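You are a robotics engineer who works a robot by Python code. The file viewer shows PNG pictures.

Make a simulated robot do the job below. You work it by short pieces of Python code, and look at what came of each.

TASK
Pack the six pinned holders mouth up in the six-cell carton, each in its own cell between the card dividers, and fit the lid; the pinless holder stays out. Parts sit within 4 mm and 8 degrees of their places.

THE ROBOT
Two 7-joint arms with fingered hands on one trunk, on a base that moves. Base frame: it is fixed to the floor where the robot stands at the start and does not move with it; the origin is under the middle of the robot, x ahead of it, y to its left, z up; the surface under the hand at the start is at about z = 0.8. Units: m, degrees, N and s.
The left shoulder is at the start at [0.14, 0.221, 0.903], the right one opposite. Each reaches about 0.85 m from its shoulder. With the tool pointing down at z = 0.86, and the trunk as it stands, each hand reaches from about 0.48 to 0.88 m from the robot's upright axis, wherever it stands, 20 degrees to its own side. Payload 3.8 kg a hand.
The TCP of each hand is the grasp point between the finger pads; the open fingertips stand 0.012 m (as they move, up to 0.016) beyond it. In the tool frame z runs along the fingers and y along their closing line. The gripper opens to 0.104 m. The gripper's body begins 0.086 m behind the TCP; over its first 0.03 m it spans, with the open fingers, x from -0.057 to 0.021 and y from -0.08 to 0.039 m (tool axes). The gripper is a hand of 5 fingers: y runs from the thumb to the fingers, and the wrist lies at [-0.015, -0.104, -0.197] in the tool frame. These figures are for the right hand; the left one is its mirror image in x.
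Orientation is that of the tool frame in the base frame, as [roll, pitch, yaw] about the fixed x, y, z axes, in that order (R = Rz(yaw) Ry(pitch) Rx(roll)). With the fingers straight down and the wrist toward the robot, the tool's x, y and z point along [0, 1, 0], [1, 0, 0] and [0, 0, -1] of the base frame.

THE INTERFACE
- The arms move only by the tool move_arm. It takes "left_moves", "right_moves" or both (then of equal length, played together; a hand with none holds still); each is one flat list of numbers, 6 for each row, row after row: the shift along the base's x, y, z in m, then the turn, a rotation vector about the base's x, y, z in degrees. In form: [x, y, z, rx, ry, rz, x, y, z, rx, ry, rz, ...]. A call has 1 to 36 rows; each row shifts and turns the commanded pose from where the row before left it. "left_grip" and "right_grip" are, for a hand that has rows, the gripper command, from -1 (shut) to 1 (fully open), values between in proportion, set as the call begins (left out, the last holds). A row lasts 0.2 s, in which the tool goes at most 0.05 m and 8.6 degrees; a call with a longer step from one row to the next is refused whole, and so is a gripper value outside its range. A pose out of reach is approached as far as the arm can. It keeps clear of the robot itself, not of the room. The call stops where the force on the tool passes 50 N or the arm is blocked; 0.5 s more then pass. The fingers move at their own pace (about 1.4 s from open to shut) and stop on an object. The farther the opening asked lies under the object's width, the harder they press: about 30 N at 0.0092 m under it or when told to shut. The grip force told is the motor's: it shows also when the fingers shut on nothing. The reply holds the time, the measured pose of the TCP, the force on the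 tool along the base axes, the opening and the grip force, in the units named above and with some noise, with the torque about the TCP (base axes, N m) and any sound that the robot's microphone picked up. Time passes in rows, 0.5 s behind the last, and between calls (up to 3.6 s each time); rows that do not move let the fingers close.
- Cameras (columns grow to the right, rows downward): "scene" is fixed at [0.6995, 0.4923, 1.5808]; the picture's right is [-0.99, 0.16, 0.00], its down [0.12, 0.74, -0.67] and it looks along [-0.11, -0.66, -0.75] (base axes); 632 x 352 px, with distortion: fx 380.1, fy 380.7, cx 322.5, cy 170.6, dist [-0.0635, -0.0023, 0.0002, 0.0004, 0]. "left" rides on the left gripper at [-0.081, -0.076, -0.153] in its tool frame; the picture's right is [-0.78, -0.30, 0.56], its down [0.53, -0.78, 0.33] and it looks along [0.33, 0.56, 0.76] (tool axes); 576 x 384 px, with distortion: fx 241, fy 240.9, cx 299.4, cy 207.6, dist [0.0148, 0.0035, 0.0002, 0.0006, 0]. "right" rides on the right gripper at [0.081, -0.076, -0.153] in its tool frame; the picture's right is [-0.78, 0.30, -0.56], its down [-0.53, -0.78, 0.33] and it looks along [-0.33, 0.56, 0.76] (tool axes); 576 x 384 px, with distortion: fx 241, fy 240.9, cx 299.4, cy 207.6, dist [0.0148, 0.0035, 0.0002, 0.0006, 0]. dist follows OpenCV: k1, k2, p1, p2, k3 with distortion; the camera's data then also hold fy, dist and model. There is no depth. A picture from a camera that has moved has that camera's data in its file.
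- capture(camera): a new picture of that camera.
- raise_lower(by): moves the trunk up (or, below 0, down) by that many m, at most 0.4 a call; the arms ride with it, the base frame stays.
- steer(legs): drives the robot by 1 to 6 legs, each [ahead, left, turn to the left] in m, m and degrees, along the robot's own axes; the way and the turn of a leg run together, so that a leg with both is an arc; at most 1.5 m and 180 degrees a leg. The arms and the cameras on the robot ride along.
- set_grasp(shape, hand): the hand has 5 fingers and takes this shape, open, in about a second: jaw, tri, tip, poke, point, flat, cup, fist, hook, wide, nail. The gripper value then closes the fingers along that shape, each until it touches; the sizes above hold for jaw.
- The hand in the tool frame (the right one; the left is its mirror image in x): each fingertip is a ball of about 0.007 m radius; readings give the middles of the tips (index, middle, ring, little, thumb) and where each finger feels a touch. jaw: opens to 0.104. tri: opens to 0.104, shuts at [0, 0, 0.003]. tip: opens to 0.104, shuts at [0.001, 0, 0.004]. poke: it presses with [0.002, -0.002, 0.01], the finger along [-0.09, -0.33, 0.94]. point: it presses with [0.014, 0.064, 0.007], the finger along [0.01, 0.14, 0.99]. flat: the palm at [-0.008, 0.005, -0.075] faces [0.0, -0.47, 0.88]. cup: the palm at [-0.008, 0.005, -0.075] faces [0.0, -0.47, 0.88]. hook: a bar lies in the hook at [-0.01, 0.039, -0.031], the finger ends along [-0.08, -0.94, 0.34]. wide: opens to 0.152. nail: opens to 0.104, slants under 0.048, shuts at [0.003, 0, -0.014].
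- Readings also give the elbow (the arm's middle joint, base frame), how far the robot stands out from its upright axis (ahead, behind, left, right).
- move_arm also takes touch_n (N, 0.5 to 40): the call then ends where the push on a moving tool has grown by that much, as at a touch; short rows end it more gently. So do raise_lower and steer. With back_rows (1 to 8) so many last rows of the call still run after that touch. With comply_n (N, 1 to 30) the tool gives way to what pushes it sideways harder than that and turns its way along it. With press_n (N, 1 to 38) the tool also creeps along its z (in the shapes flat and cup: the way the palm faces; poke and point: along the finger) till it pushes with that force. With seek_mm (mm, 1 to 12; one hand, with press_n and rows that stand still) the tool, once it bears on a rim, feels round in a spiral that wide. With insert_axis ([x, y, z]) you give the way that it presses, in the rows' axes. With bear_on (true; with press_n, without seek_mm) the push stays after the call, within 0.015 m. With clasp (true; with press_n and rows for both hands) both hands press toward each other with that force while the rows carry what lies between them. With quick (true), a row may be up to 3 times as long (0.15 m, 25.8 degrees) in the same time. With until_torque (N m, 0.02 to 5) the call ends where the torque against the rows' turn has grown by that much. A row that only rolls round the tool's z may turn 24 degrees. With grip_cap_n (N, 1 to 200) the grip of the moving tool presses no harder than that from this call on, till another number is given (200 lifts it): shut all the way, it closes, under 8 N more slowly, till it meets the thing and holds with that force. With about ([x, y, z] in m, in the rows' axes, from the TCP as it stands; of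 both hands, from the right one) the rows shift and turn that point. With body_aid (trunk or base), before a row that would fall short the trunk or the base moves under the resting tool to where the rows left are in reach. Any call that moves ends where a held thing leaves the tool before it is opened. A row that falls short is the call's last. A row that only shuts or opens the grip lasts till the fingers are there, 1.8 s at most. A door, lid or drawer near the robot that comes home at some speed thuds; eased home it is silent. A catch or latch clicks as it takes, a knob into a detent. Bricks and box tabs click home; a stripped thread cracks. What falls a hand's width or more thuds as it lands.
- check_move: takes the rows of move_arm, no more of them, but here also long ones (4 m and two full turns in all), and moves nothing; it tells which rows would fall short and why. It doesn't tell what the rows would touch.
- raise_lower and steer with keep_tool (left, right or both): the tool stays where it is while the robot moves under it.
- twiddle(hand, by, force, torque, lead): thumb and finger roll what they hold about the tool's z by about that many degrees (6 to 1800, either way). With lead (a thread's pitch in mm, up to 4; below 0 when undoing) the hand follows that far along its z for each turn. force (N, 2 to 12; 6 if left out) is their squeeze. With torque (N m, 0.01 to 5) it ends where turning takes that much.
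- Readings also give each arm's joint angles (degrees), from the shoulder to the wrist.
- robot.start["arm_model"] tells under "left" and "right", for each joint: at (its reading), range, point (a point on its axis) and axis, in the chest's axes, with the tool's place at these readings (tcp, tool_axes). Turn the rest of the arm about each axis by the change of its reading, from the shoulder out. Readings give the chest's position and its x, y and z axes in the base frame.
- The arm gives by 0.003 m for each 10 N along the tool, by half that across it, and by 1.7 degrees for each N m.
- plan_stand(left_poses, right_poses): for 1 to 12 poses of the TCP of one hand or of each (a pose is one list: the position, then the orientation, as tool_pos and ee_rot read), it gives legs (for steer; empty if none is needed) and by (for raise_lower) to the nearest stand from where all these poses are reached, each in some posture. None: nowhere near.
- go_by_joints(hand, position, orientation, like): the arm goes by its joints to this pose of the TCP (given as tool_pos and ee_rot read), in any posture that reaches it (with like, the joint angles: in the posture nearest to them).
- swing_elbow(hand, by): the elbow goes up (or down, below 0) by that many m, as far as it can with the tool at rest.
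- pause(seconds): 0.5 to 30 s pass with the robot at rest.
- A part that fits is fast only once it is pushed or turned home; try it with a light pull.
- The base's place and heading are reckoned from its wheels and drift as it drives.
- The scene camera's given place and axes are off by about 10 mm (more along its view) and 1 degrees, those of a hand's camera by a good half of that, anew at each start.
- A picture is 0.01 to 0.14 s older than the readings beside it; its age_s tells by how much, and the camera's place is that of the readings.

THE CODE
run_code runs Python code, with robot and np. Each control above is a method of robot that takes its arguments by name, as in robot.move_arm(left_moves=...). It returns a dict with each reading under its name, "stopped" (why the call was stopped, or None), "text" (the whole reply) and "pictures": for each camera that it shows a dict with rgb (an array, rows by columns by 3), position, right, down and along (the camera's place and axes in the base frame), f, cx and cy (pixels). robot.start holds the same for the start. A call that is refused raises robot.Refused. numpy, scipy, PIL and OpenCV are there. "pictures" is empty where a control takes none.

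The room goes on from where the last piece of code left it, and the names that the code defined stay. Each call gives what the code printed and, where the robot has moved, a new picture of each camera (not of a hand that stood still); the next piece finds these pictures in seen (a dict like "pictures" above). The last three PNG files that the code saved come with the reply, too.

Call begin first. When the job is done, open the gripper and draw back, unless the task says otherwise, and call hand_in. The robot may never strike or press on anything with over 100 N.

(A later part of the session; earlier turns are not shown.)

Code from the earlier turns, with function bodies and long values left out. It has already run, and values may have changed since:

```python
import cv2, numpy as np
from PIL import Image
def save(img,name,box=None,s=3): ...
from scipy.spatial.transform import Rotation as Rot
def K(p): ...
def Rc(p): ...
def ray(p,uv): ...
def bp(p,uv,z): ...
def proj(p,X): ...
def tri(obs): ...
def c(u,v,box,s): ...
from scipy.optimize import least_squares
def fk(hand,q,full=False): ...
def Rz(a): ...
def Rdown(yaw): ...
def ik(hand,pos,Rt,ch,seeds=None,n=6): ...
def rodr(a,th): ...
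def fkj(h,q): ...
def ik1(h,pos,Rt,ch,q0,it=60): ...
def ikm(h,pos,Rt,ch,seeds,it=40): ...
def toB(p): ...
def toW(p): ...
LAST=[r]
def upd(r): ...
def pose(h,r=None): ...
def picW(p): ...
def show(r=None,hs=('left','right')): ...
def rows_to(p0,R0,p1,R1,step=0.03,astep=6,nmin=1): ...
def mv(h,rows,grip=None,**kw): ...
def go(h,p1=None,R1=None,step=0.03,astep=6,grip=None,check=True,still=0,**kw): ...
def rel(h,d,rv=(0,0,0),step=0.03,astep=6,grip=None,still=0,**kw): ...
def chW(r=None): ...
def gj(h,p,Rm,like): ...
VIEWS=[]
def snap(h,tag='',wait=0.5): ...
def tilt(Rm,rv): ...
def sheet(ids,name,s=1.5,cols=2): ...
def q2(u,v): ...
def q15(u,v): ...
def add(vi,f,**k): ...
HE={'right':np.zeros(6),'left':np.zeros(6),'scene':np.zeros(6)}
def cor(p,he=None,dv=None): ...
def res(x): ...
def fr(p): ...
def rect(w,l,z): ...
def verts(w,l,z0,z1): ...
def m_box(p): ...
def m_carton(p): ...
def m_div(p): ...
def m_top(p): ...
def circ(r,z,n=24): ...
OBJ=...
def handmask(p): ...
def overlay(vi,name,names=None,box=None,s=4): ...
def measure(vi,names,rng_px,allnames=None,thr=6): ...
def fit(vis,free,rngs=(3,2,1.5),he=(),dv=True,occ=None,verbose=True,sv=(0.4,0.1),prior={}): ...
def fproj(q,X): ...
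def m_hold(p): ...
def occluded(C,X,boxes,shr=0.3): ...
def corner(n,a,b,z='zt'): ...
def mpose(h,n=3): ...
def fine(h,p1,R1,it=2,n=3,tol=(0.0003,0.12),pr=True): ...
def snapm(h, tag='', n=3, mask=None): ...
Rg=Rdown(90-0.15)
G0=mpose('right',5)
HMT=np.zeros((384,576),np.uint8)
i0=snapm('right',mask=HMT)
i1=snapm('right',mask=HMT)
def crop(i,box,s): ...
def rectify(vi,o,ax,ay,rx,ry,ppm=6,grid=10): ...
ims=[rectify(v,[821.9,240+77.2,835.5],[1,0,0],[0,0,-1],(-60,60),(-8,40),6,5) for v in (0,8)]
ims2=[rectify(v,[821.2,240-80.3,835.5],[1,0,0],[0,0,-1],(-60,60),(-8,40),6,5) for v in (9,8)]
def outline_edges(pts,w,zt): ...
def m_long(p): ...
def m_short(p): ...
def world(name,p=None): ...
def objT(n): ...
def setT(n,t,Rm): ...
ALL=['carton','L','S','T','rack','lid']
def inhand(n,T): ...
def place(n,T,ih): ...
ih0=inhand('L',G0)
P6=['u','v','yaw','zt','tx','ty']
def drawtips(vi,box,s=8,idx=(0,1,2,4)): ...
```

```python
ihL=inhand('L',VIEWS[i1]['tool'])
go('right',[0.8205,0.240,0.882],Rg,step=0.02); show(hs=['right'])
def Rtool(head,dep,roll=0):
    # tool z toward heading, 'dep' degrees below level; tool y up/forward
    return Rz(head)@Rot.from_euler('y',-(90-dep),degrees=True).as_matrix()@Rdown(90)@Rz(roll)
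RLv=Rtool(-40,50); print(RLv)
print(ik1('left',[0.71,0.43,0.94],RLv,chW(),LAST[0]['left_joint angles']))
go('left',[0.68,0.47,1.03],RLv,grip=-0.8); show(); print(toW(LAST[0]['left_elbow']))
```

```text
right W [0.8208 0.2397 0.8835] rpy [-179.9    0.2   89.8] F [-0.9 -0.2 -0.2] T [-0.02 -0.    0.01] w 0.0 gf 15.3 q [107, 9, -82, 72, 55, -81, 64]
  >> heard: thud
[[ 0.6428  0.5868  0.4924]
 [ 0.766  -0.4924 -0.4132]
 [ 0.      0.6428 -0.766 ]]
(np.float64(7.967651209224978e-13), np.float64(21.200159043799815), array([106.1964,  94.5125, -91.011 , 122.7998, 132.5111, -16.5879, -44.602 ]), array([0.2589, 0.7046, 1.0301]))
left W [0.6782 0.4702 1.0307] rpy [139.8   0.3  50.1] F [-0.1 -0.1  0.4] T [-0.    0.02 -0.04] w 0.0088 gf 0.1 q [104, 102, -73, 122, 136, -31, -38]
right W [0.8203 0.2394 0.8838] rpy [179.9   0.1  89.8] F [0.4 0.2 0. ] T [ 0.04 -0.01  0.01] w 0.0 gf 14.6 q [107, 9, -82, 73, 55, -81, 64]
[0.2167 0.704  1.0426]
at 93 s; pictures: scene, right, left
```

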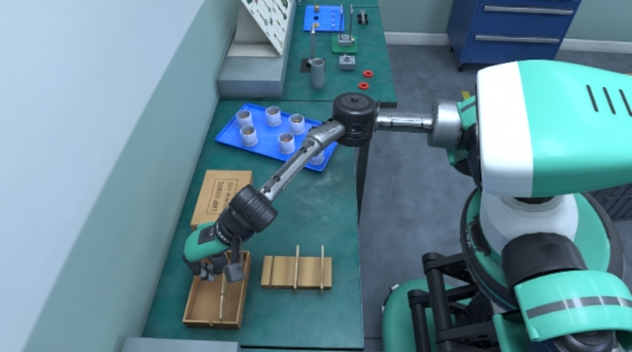

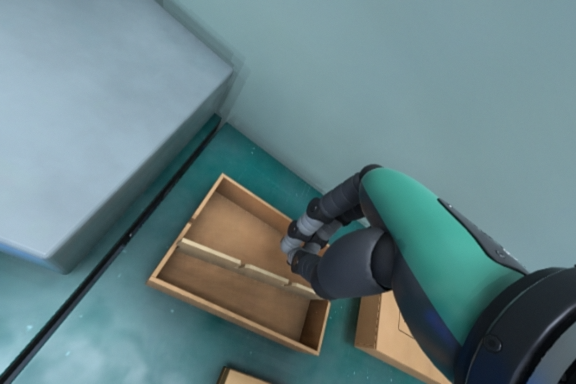

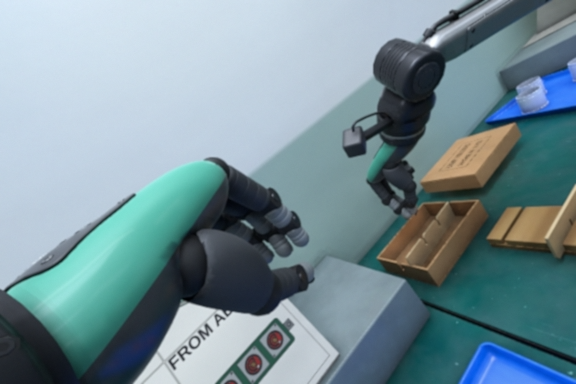

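```python
i2=snapm('right',mask=HMT); i3=snapm('left'); i4=snap('scene',wait=0)
setT('L',[0.82157,0.24,0.8355],Rz(-0.25)); OBJ['L'][1]['h']=32.8
for n in 'ST': OBJ[n][1].update(h=32.8,ty=0,tx=0)
Image.fromarray(np.vstack([crop(i2,(130,160,350,370),5)])).save('a.png')
overlay(i2,'b.png',names=ALL,box=(130,160,350,370),s=5)
Image.fromarray(np.hstack([crop(i3,(365,170,505,300),6),crop(i4,(170,215,270,345),6)])).save('c.png')
print(LAST[0]['right_fingertips'])
```

```text
[[0.0089, 0.0036, 0.0038], [-0.0091, 0.003, 0.0017], [-0.0246, -0.0041, -0.0651], [-0.0367, -0.0046, -0.0704], [0.0009, -0.0041, 0.001]]
at 96 s; pictures: scene, a.png, b.png, c.png
```

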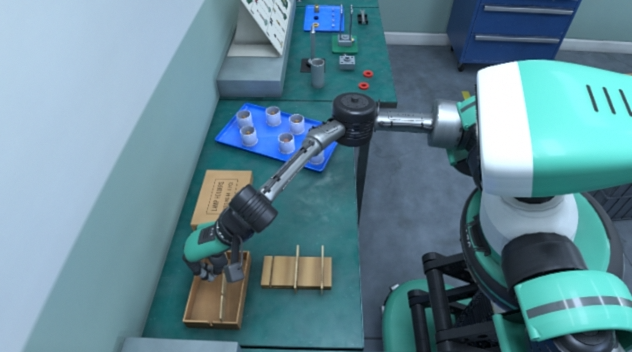

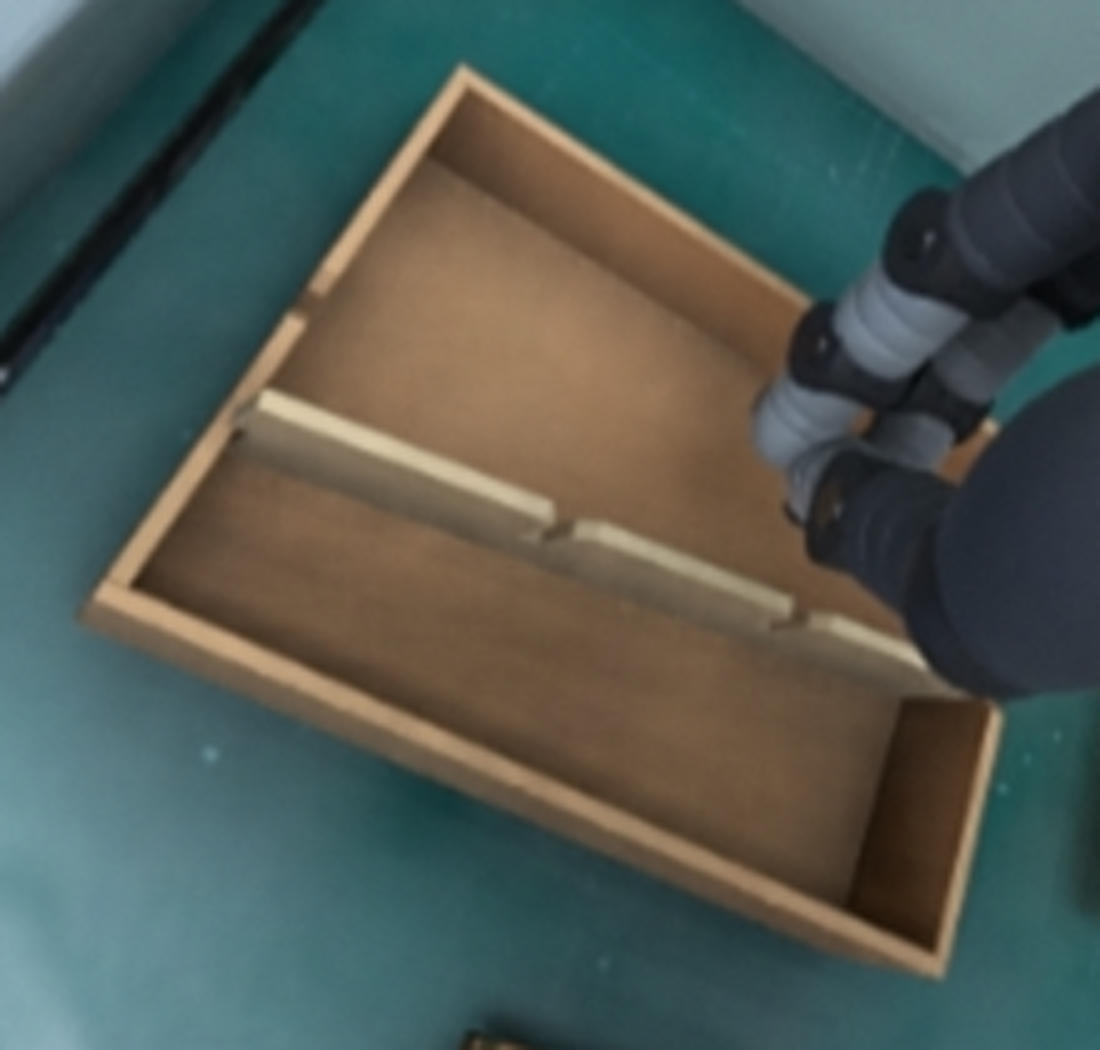

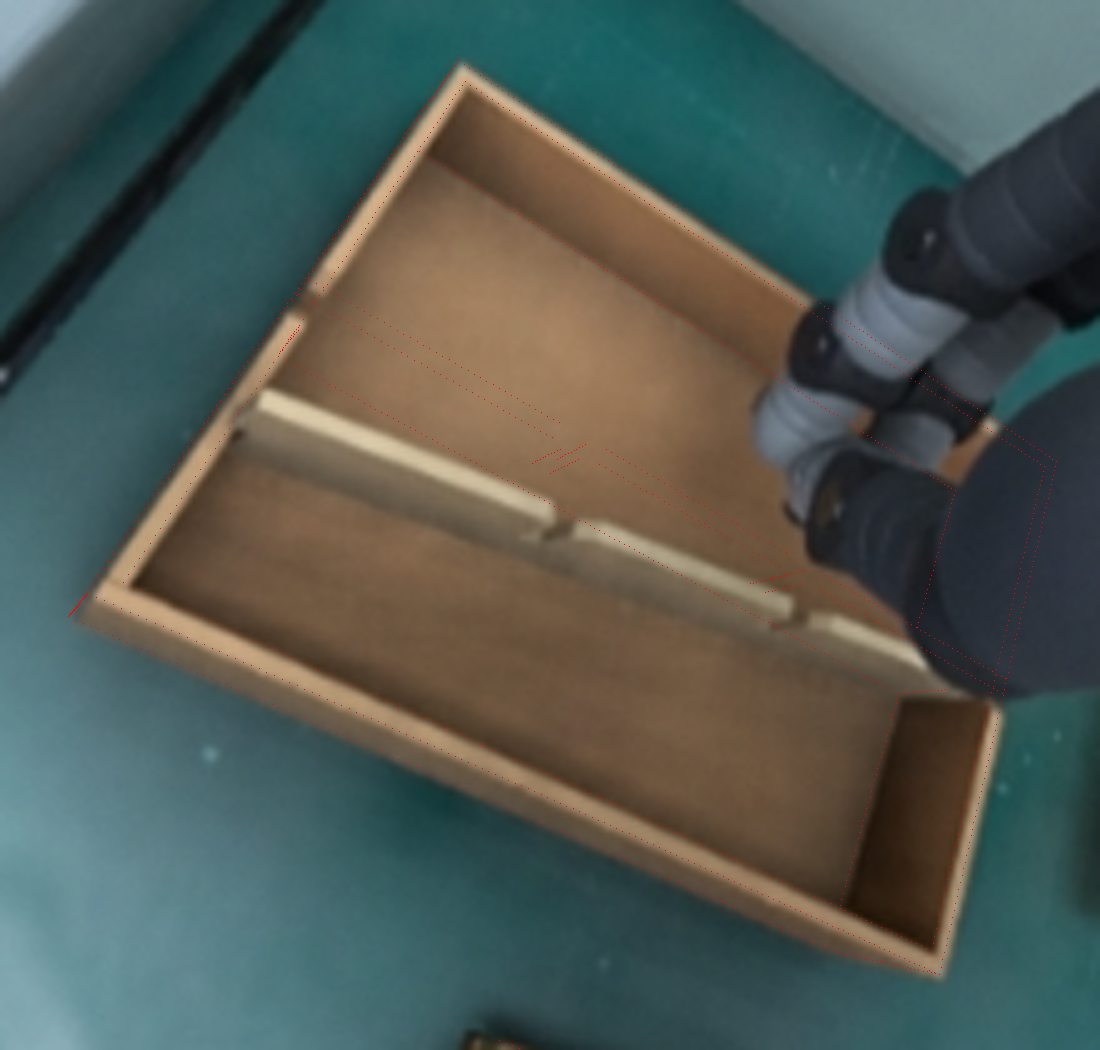

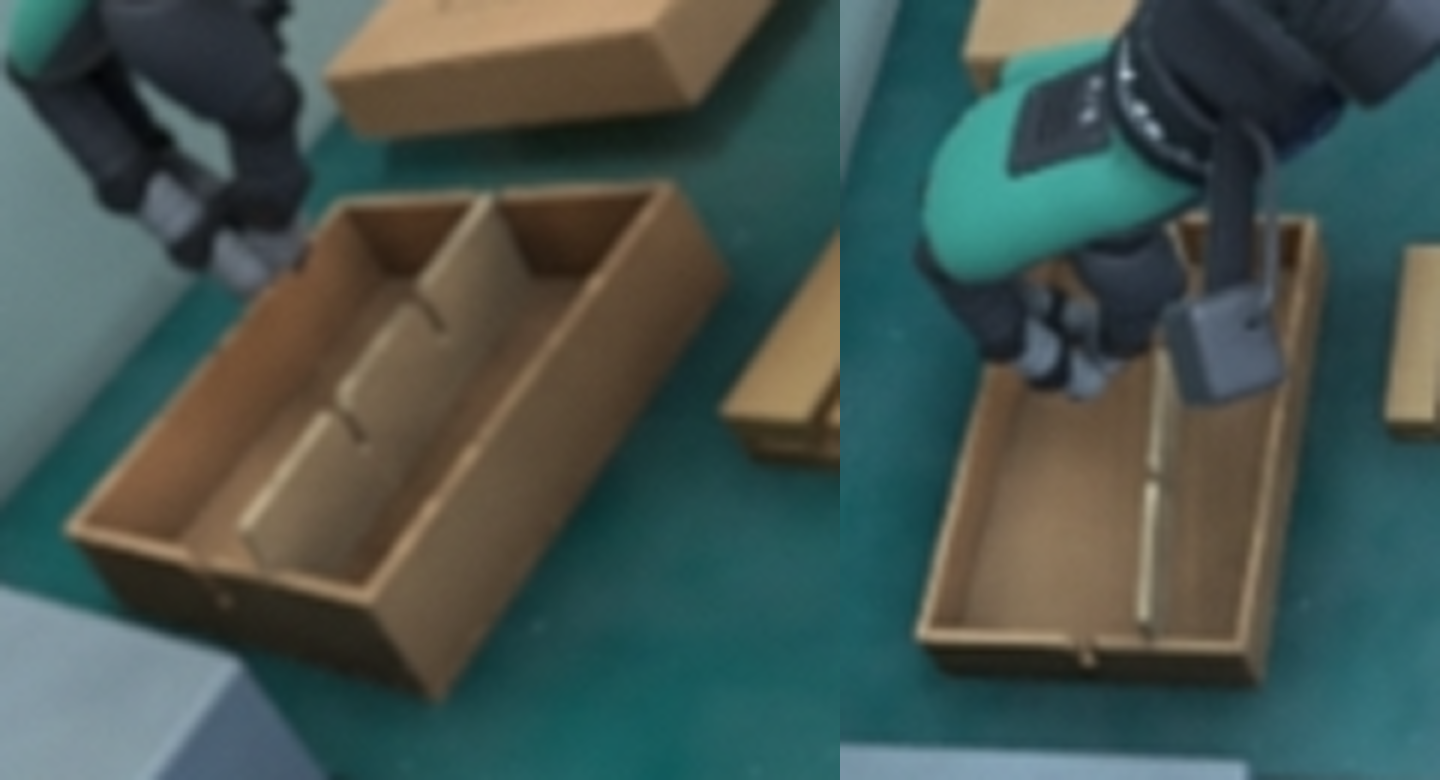

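```python
pts=[(corner('carton',1,1),(68,527)),(corner('carton',-1,1),(372,603)),(corner('carton',-1,-1),(668,184)),(corner('carton',1,-1),(338,203)),(corner('lid',1,1),(326,78)),(corner('lid',-1,1),(648,32)),(corner('lid',-1,1,'zb'),(692,104)),(corner('carton',-1,1,'zb'),(440,700))]
s=least_squares(lambda he:np.r_[np.ravel([proj(cor(VIEWS[i3],he),X)[0]-c(*uv,(365,170),6) for X,uv in pts]),he/np.r_[5,5,5,.6,.6,.6]*0.3],np.zeros(6)); HE['left']=s.x; print(s.x,np.abs(s.fun).max())
fit([i3],{n:[] for n in ['carton','lid','rack','S']},rngs=(1.5,1.25),he=('left',),dv=False,occ=ALL)
fit([i2],{'carton':[]},rngs=(1.5,1.25),occ=ALL); print(VIEWS[i2]['dv'])
e0=tri([(cor(VIEWS[i2]),c(262,398,(130,160),5)),(cor(VIEWS[i3]),c(246,523,(365,170),6))]); print(e0)
e1=tri([(cor(VIEWS[i2]),c(808,612,(130,160),5)),(cor(VIEWS[i3]),c(416,288,(365,170),6))]); print(e1)
d=e0[0]-e1[0]; d/=np.linalg.norm(d); ctr=e0[0]-d*0.08
OBJ['L'][1].update(u=ctr[0]*1000,v=ctr[1]*1000,zt=ctr[2]*1000,yaw=np.degrees(np.arctan2(-d[0],d[1])),tx=np.degrees(np.arcsin(d[2])),ty=0)
fit([i2,i3],{'L':P6},rngs=(2,1.5,1.25),dv=False,occ=ALL)
overlay(i2,'a.png',names=ALL,box=(130,160,350,370),s=4); overlay(i3,'b.png',names=ALL,box=(355,110,576,300),s=5)
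```

```text
[-0.3446 -8.1068  0.8303 -1.0394 -0.4772 -0.2601] 0.9002839230697646
range 1.5 n 586 rms 0.356 [array([ 5.26, -7.73,  3.5 , -0.99, -0.8 , -0.26])]
range 1.25 n 560 rms 0.286 [array([ 4.46, -5.83,  7.23, -0.91, -0.51, -0.5 ])]
range 1.5 n 281 rms 0.172 []
range 1.25 n 303 rms 0.163 []
[-0.213  -0.3403  0.1087  0.0987 -0.095   0.028 ]
(array([0.7974, 0.3161, 0.852 ]), [1.75, 0.86])
(array([0.8122, 0.2135, 0.8423]), [1.51, 0.83])
range 2 n 182 rms 0.364 []
range 1.5 n 189 rms 0.371 []
range 1.25 n 182 rms 0.348 []
L {'u': 809.37, 'v': 238.57, 'yaw': 7.99, 'zt': 844.35, 'tx': 5.45, 'ty': -0.27, 'w': 3.1, 'h': 32.8}
at 96 s; pictures: a.png, b.png
```

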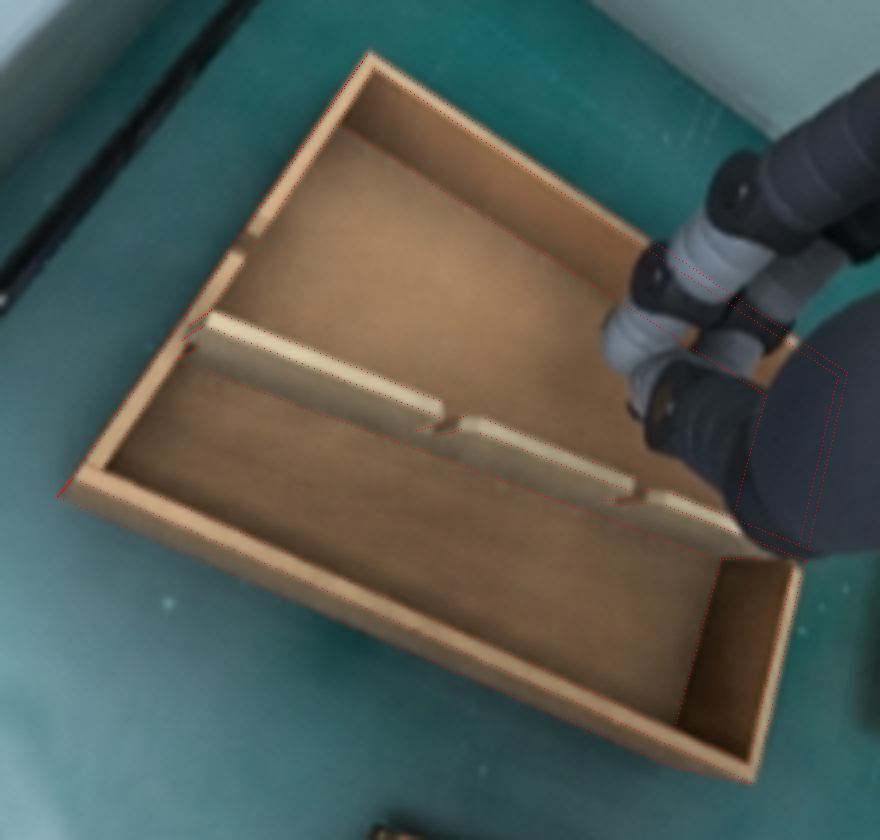

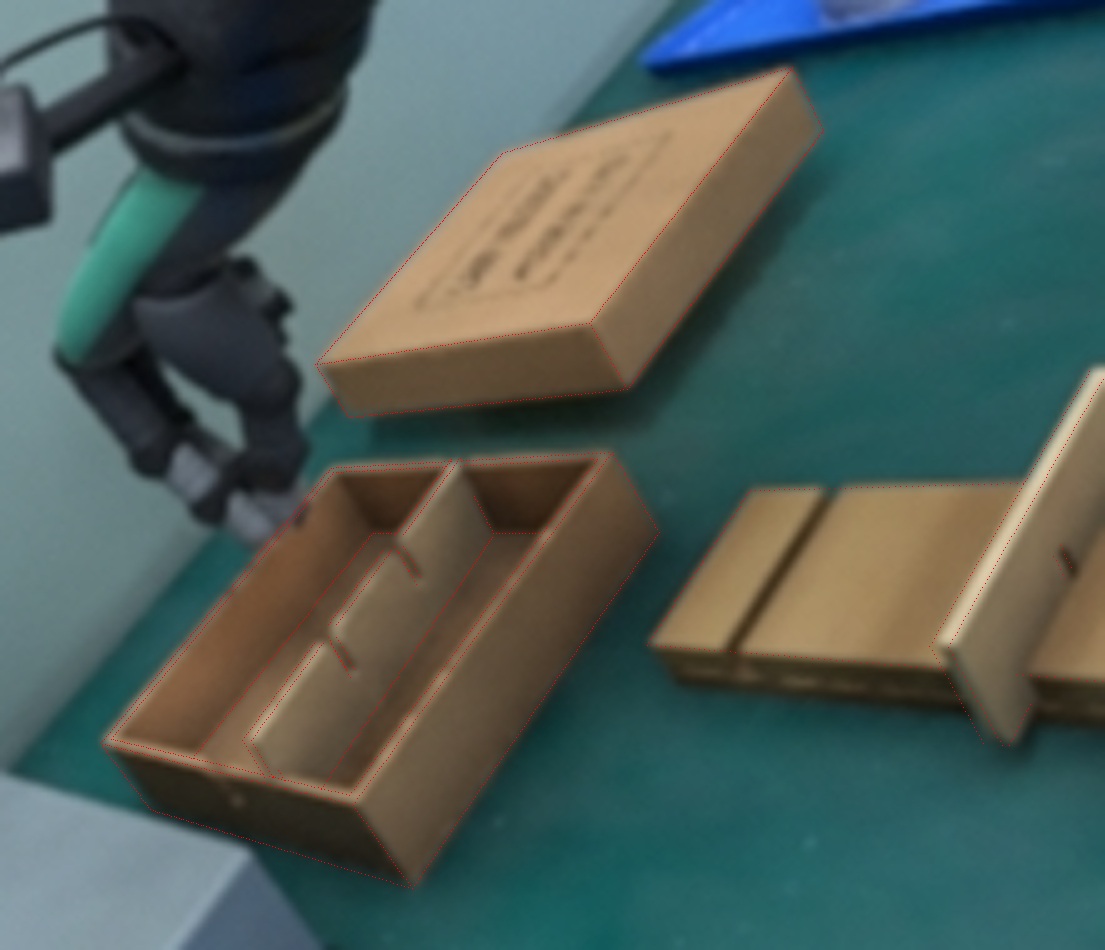

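```python
def gw(w): return 2*w/0.1037-1
go('right',[0.8025,0.288,0.875],Rdown(94),grip=gw(0.016)); fine('right',[0.8025,0.288,0.868],Rdown(94),it=1,n=2)
r=rel('right',[0,0,-0.028],step=0.005,touch_n=3); show(hs=['right'])
i=snapm('right',mask=HMT,n=1); j=snapm('left',n=1)
Image.fromarray(np.hstack([crop(i,(180,150,380,380),4),crop(j,(350,115,530,345),4)])).save('a.png')
```

```text
fine right [802.6339 288.3977 868.4   ] err mm [-0.13 -0.4  -0.4 ] deg [ 0.11 -0.09  0.1 ] F [-0.62  0.34  0.15  0.   -0.   -0.01]
right W [0.8033 0.2877 0.841 ] rpy [-179.9    0.1   93.9] F [-0.5 -0.7  0.3] T [-0.01  0.03 -0.02] w 0.0149 gf 0.1 q [104, 4, -85, 71, 52, -77, 66]
at 102 s; pictures: scene, right, a.png
```

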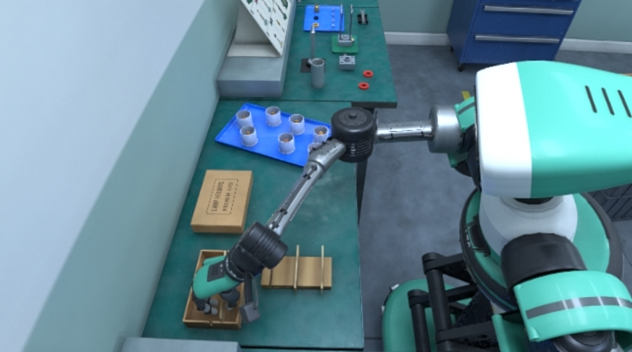

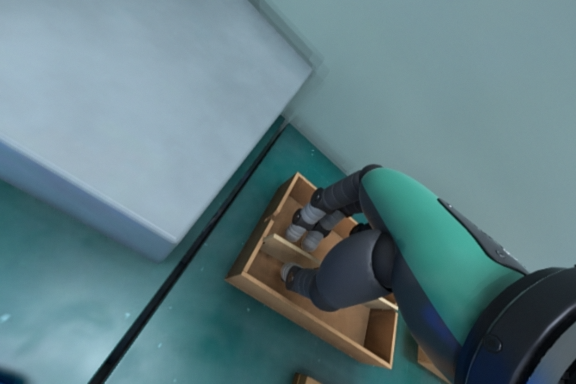

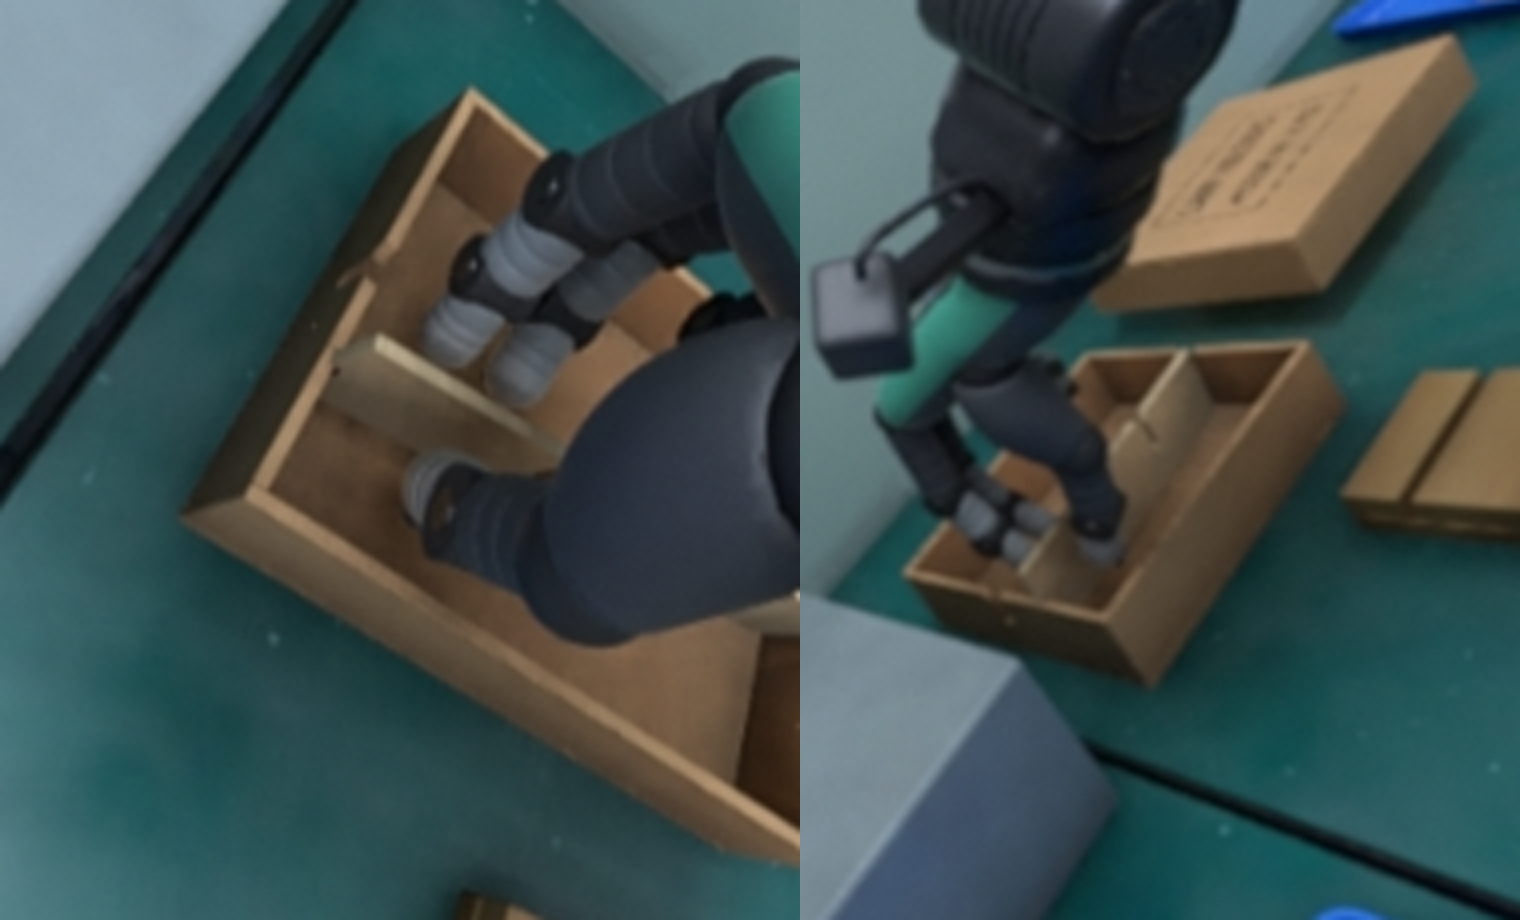

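```python
r=rel('right',[0,0,-0.002])
r=rel('right',[0.021,0,0],[0,0,-4],step=0.002,touch_n=3); show(hs=['right'])
def look2(b1=(180,150,380,380),b2=(350,115,530,345),s=4,n=1):
    i=snapm('right',mask=HMT,n=n); j=snapm('left',n=n)
    A,B_=crop(i,b1,s),crop(j,b2,s); H=max(len(A),len(B_)); A=np.pad(A,((0,H-len(A)),(0,0),(0,0)));B_=np.pad(B_,((0,H-len(B_)),(0,0),(0,0)))
    Image.fromarray(np.hstack([A,B_])).save('a.png'); print('views',i,j); return i,j
i,j=look2()
```

```text
right W [0.8236 0.2889 0.8377] rpy [-180.    -0.3   90.4] F [-0.4 -0.4  0.8] T [ 0.01 -0.01  0.01] w 0.0149 gf 0.1 q [104, 0, -85, 63, 52, -76, 66]
views 23 24
at 106 s; pictures: scene, right, a.png
```

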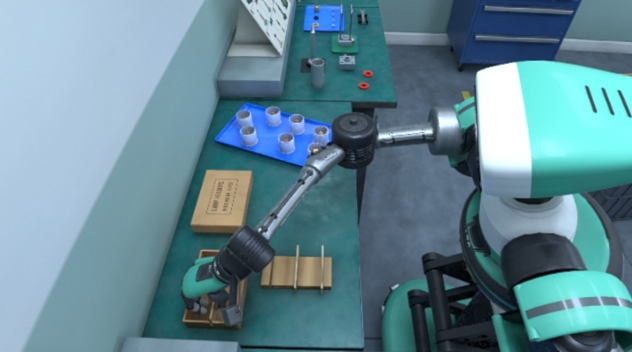

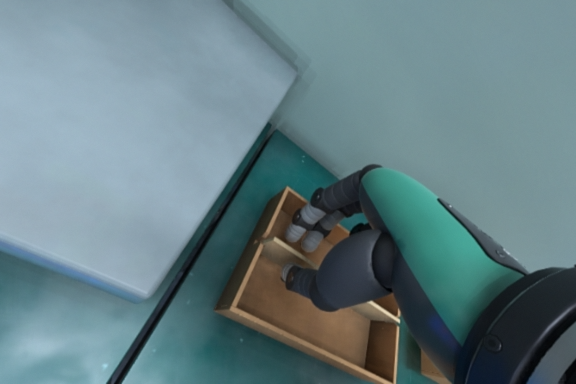

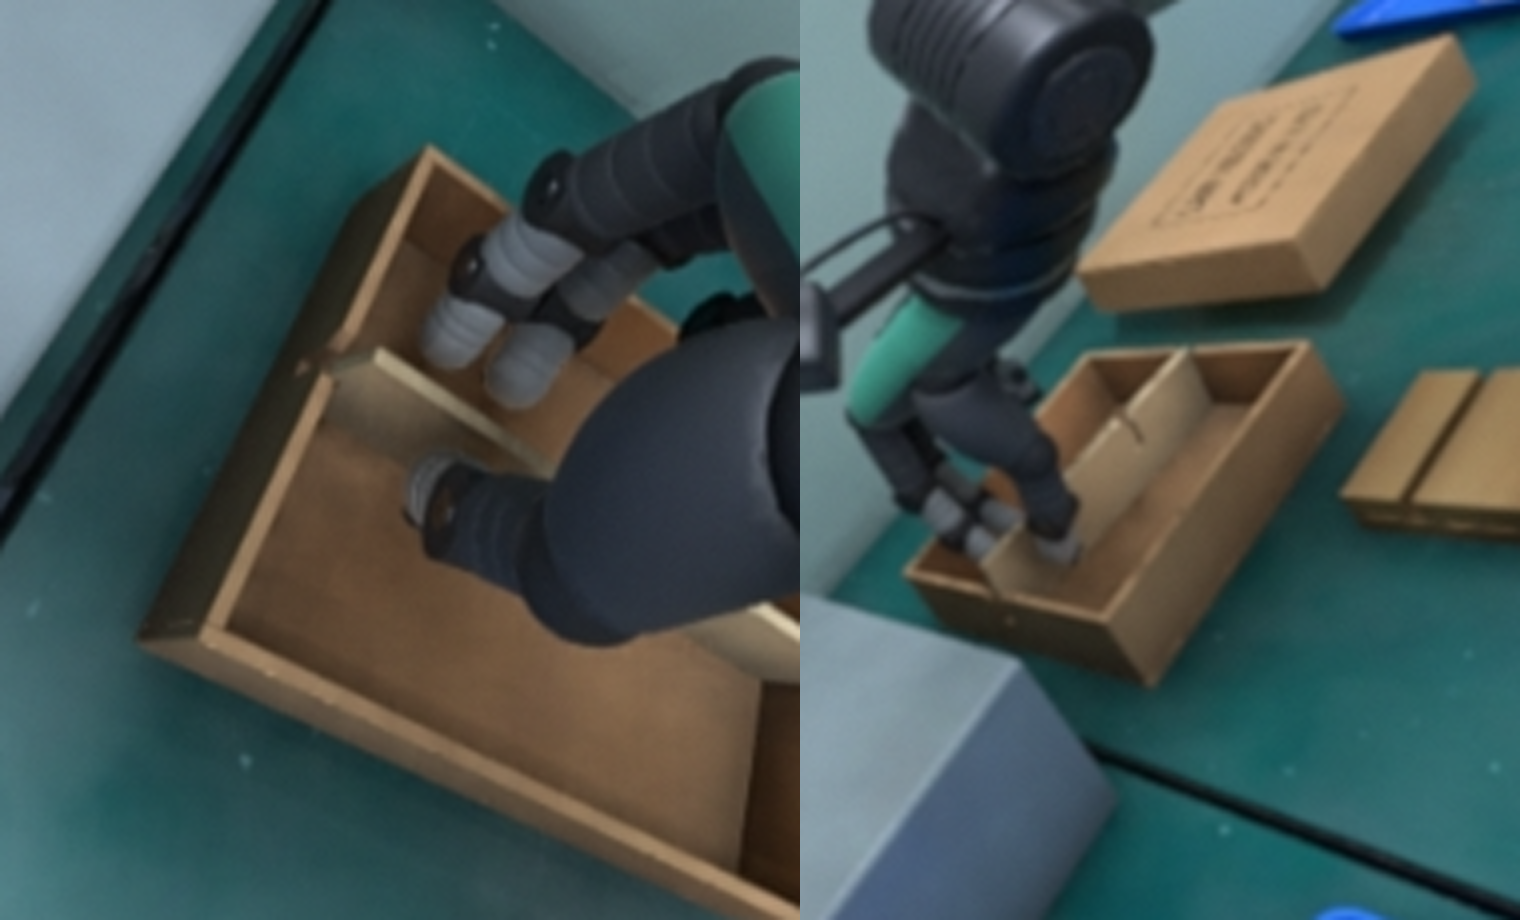

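```python
r=rel('right',[0.003,0,0],step=0.001,touch_n=3); show(hs=['right'])
i,j=look2()
```

```text
right W [0.827  0.2887 0.8375] rpy [-180.    -0.3   90.4] F [ 0.5  1.1 -0.3] T [-0.01 -0.02  0.05] w 0.0149 gf 0.0 q [104, 0, -85, 62, 52, -76, 65]
views 25 26
at 108 s; pictures: scene, a.png
```

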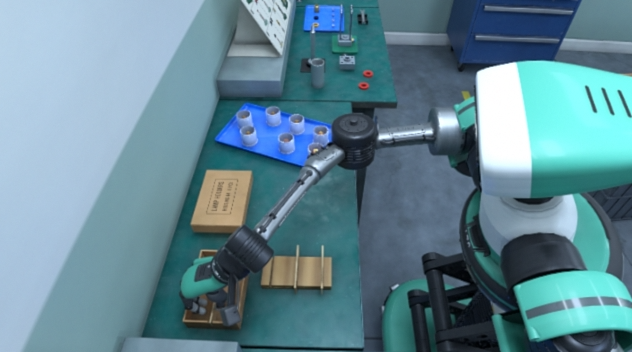

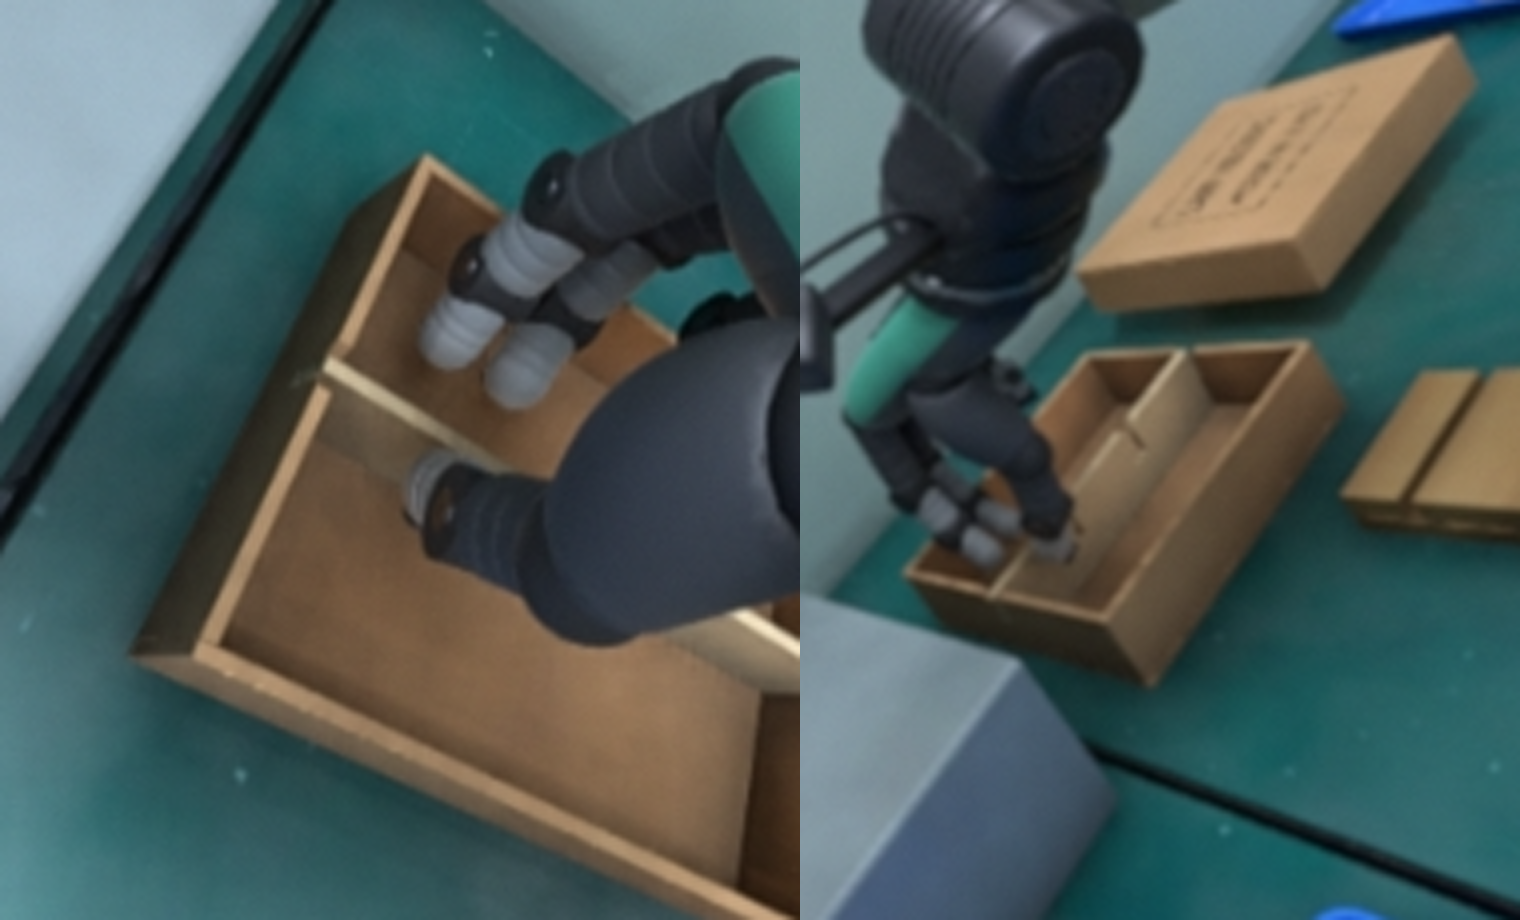

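```python
rel('right',[-0.004,0,0],step=0.002); rel('right',[0,0,0.05],step=0.01)
go('right',[0.80,0.16,0.90],Rdown(105)); a1=snapm('right',mask=HMT)
go('right',[0.76,0.12,0.90],Rdown(120)); a2=snapm('right',mask=HMT); a3=snapm('left')
setT('L',[0.82157,0.24,0.8355],Rz(-0.25))
fit([a1,a2],{'carton':['u','v','yaw'],'L':P6,'rack':[],'S':[],'lid':[]},rngs=(1.5,1.25),occ=ALL)
fit([a3],{n:[] for n in ['carton','lid','rack','S','L']},rngs=(2,1.5,1.25,1.25),he=('left',),dv=False,occ=ALL)
overlay(a1,'a.png',names=ALL,box=(60,90,330,330),s=4); overlay(a3,'b.png',names=ALL,box=(355,110,576,300),s=5)
```

```text
range 1.5 n 1290 rms 0.273 []
range 1.25 n 1282 rms 0.195 []
carton {'u': 821.62, 'v': 240.15, 'yaw': -0.28, 'w': 108.32, 'l': 160.67, 't': 3.07, 'zt': 835.53, 'zb': 800.21, 'zf': 802.35}
L {'u': 821.65, 'v': 240.69, 'yaw': -0.01, 'zt': 835.22, 'tx': 0.08, 'ty': 0.54, 'w': 3.1, 'h': 32.8}
range 2 n 780 rms 0.462 [array([ 5.32, -2.8 , 10.64, -0.57, -0.35, -0.68])]
range 1.5 n 752 rms 0.395 [array([ 5.57, -2.44, 10.83, -0.53, -0.37, -0.69])]
range 1.25 n 735 rms 0.352 [array([ 5.16, -2.58, 10.62, -0.55, -0.35, -0.69])]
range 1.25 n 722 rms 0.343 [array([ 4.62, -2.76, 10.41, -0.58, -0.31, -0.7 ])]
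at 117 s; pictures: scene, right, a.png, b.png
```

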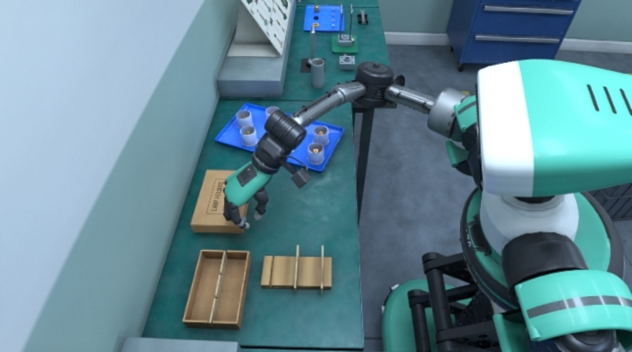

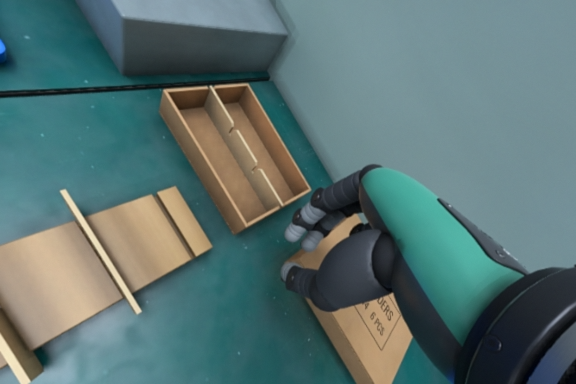

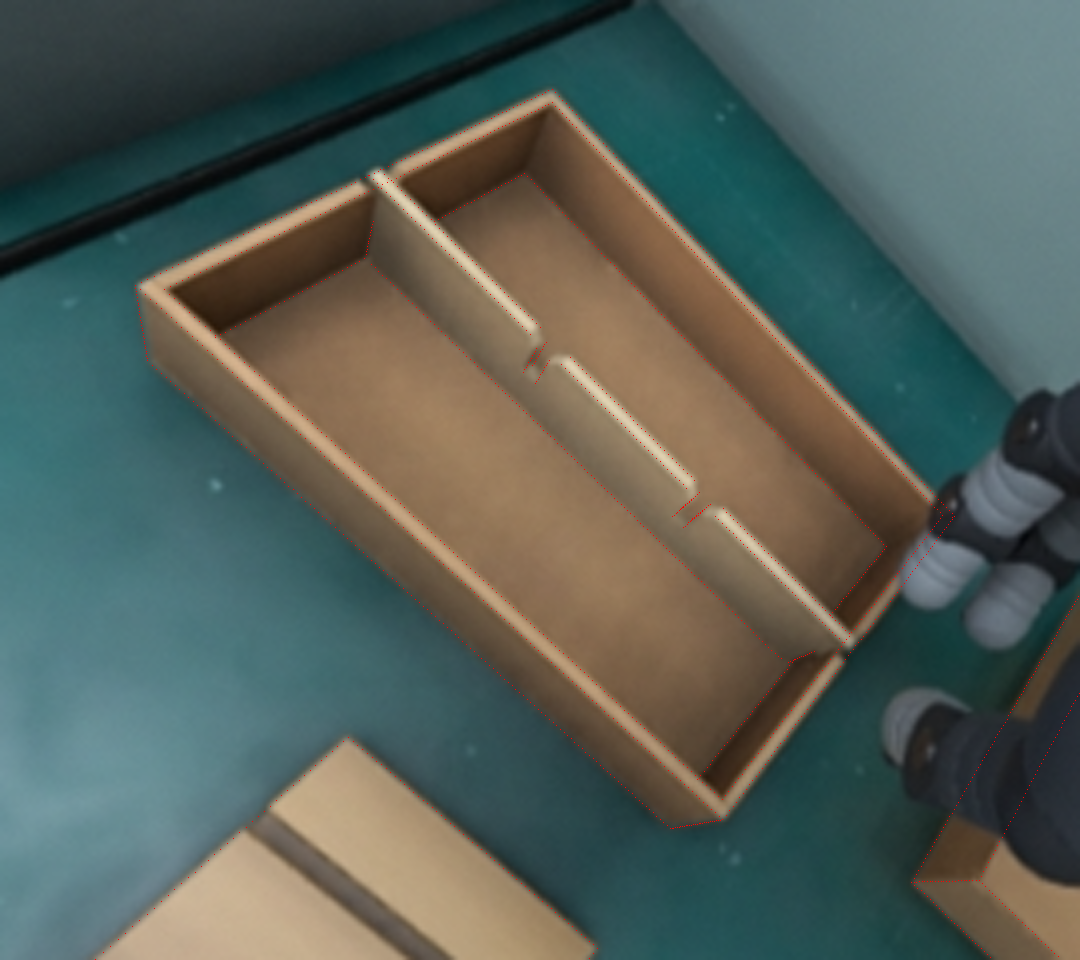

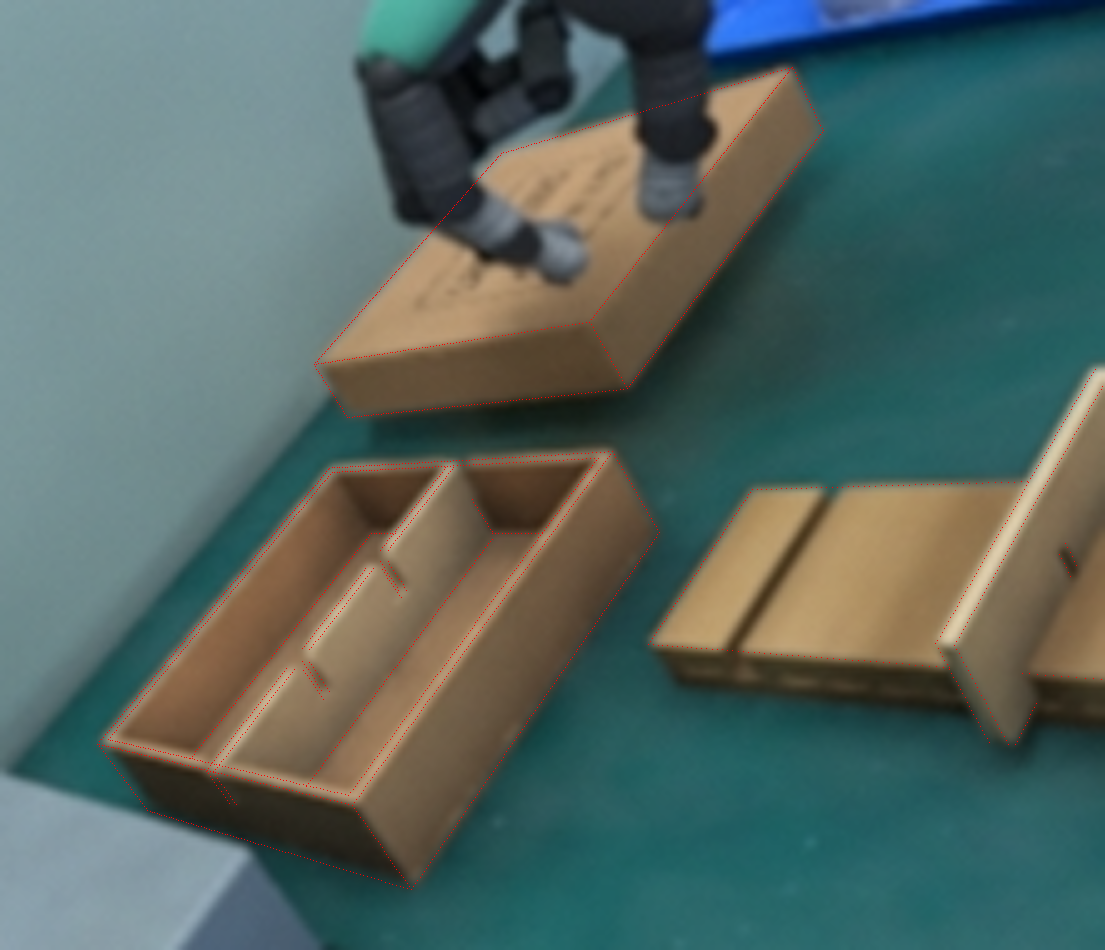

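```python
go('right',[0.72,-0.08,0.95],Rdown(100))
HML=cv2.flip(HMT,1); HML=np.zeros((384,576),np.uint8)
cv2.fillPoly(HML,[np.array([(0,280),(135,185),(205,150),(240,160),(290,195),(318,240),(322,285),(280,318),(200,315),(125,384),(0,384)])],1)
LV=[]
for p,Rm in [([0.71,0.42,0.95],Rtool(-40,50)),([0.70,0.34,0.94],Rtool(-15,60)),([0.73,0.30,0.93],Rtool(0,90)),([0.79,0.34,0.93],Rtool(-50,85)),([0.74,0.40,0.93],Rtool(-55,60))]:
    try:
        go('left',p,Rm); show(hs=['left']); LV.append(snapm('left',mask=HML,n=2))
    except RuntimeError as e: print(e)
for v in (a3,i3): VIEWS[v]['mask']=HML
fit(LV+[a3],{n:[] for n in ['carton','lid','rack','S','T','L']},rngs=(4,3,2,1.5,1.25),he=('left',),dv=False,occ=ALL)
fit(LV+[a3],{n:[] for n in ['carton','lid','rack','S','T','L']},rngs=(1.25,),he=('left',),dv=True,occ=ALL)
ims=[overlay(v,None,names=ALL,box=(276,40,576,384),s=2) for v in LV]
Image.fromarray(np.hstack(ims[:3])).save('a.png');Image.fromarray(np.hstack(ims[3:])).save('b.png')
```

```text
left W [0.7109 0.4184 0.9516] rpy [140.   -0.2  49.9] F [0.2 0.4 0.1] T [-0.02 -0.    0.02] w 0.0088 gf 0.1 q [95, 93, -78, 123, 127, -16, -38]
left W [0.7011 0.3395 0.9385] rpy [149.8  -0.2  75.1] F [ 0.5  0.1 -0.2] T [ 0.04 -0.    0.01] w 0.0088 gf 0.1 q [93, 75, -71, 140, 35, -57, 65]
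left W [0.7283 0.3018 0.9305] rpy [-179.4    0.1   90.3] F [-0.4 -0.6 -0.1] T [-0.04 -0.02  0.02] w 0.0088 gf 0.1 q [106, 45, -73, 112, 62, -90, 63]
left W [0.79   0.3383 0.9293] rpy [174.7   0.   40.3] F [ 0.1 -0.2  0.9] T [-0.01  0.03  0.01] w 0.0088 gf 0.1 q [97, 49, -64, 90, 92, -67, -11]
left W [0.7391 0.3989 0.9318] rpy [150.   -0.1  34.8] F [ 0.1 -1.1 -0.4] T [-0.02  0.03 -0.03] w 0.0088 gf 0.0 q [74, 75, -51, 106, 124, -42, -43]
range 4 n 4715 rms 0.665 [array([ 4.66, -4.64,  7.14, -0.81, -0.45, -0.52])]
range 3 n 4762 rms 0.613 [array([ 4.87, -4.92,  6.8 , -0.84, -0.48, -0.51])]
range 2 n 4541 rms 0.53 [array([ 4.84, -5.02,  6.74, -0.86, -0.48, -0.51])]
range 1.5 n 4215 rms 0.446 [array([ 4.58, -5.22,  6.57, -0.89, -0.48, -0.49])]
range 1.25 n 4133 rms 0.413 [array([ 4.37, -5.24,  6.5 , -0.9 , -0.46, -0.48])]
range 1.25 n 4136 rms 0.307 [array([ 3.19, -3.65,  7.27, -0.7 , -0.22, -0.63])]
at 133 s; pictures: scene, right, left, a.png, b.png
```

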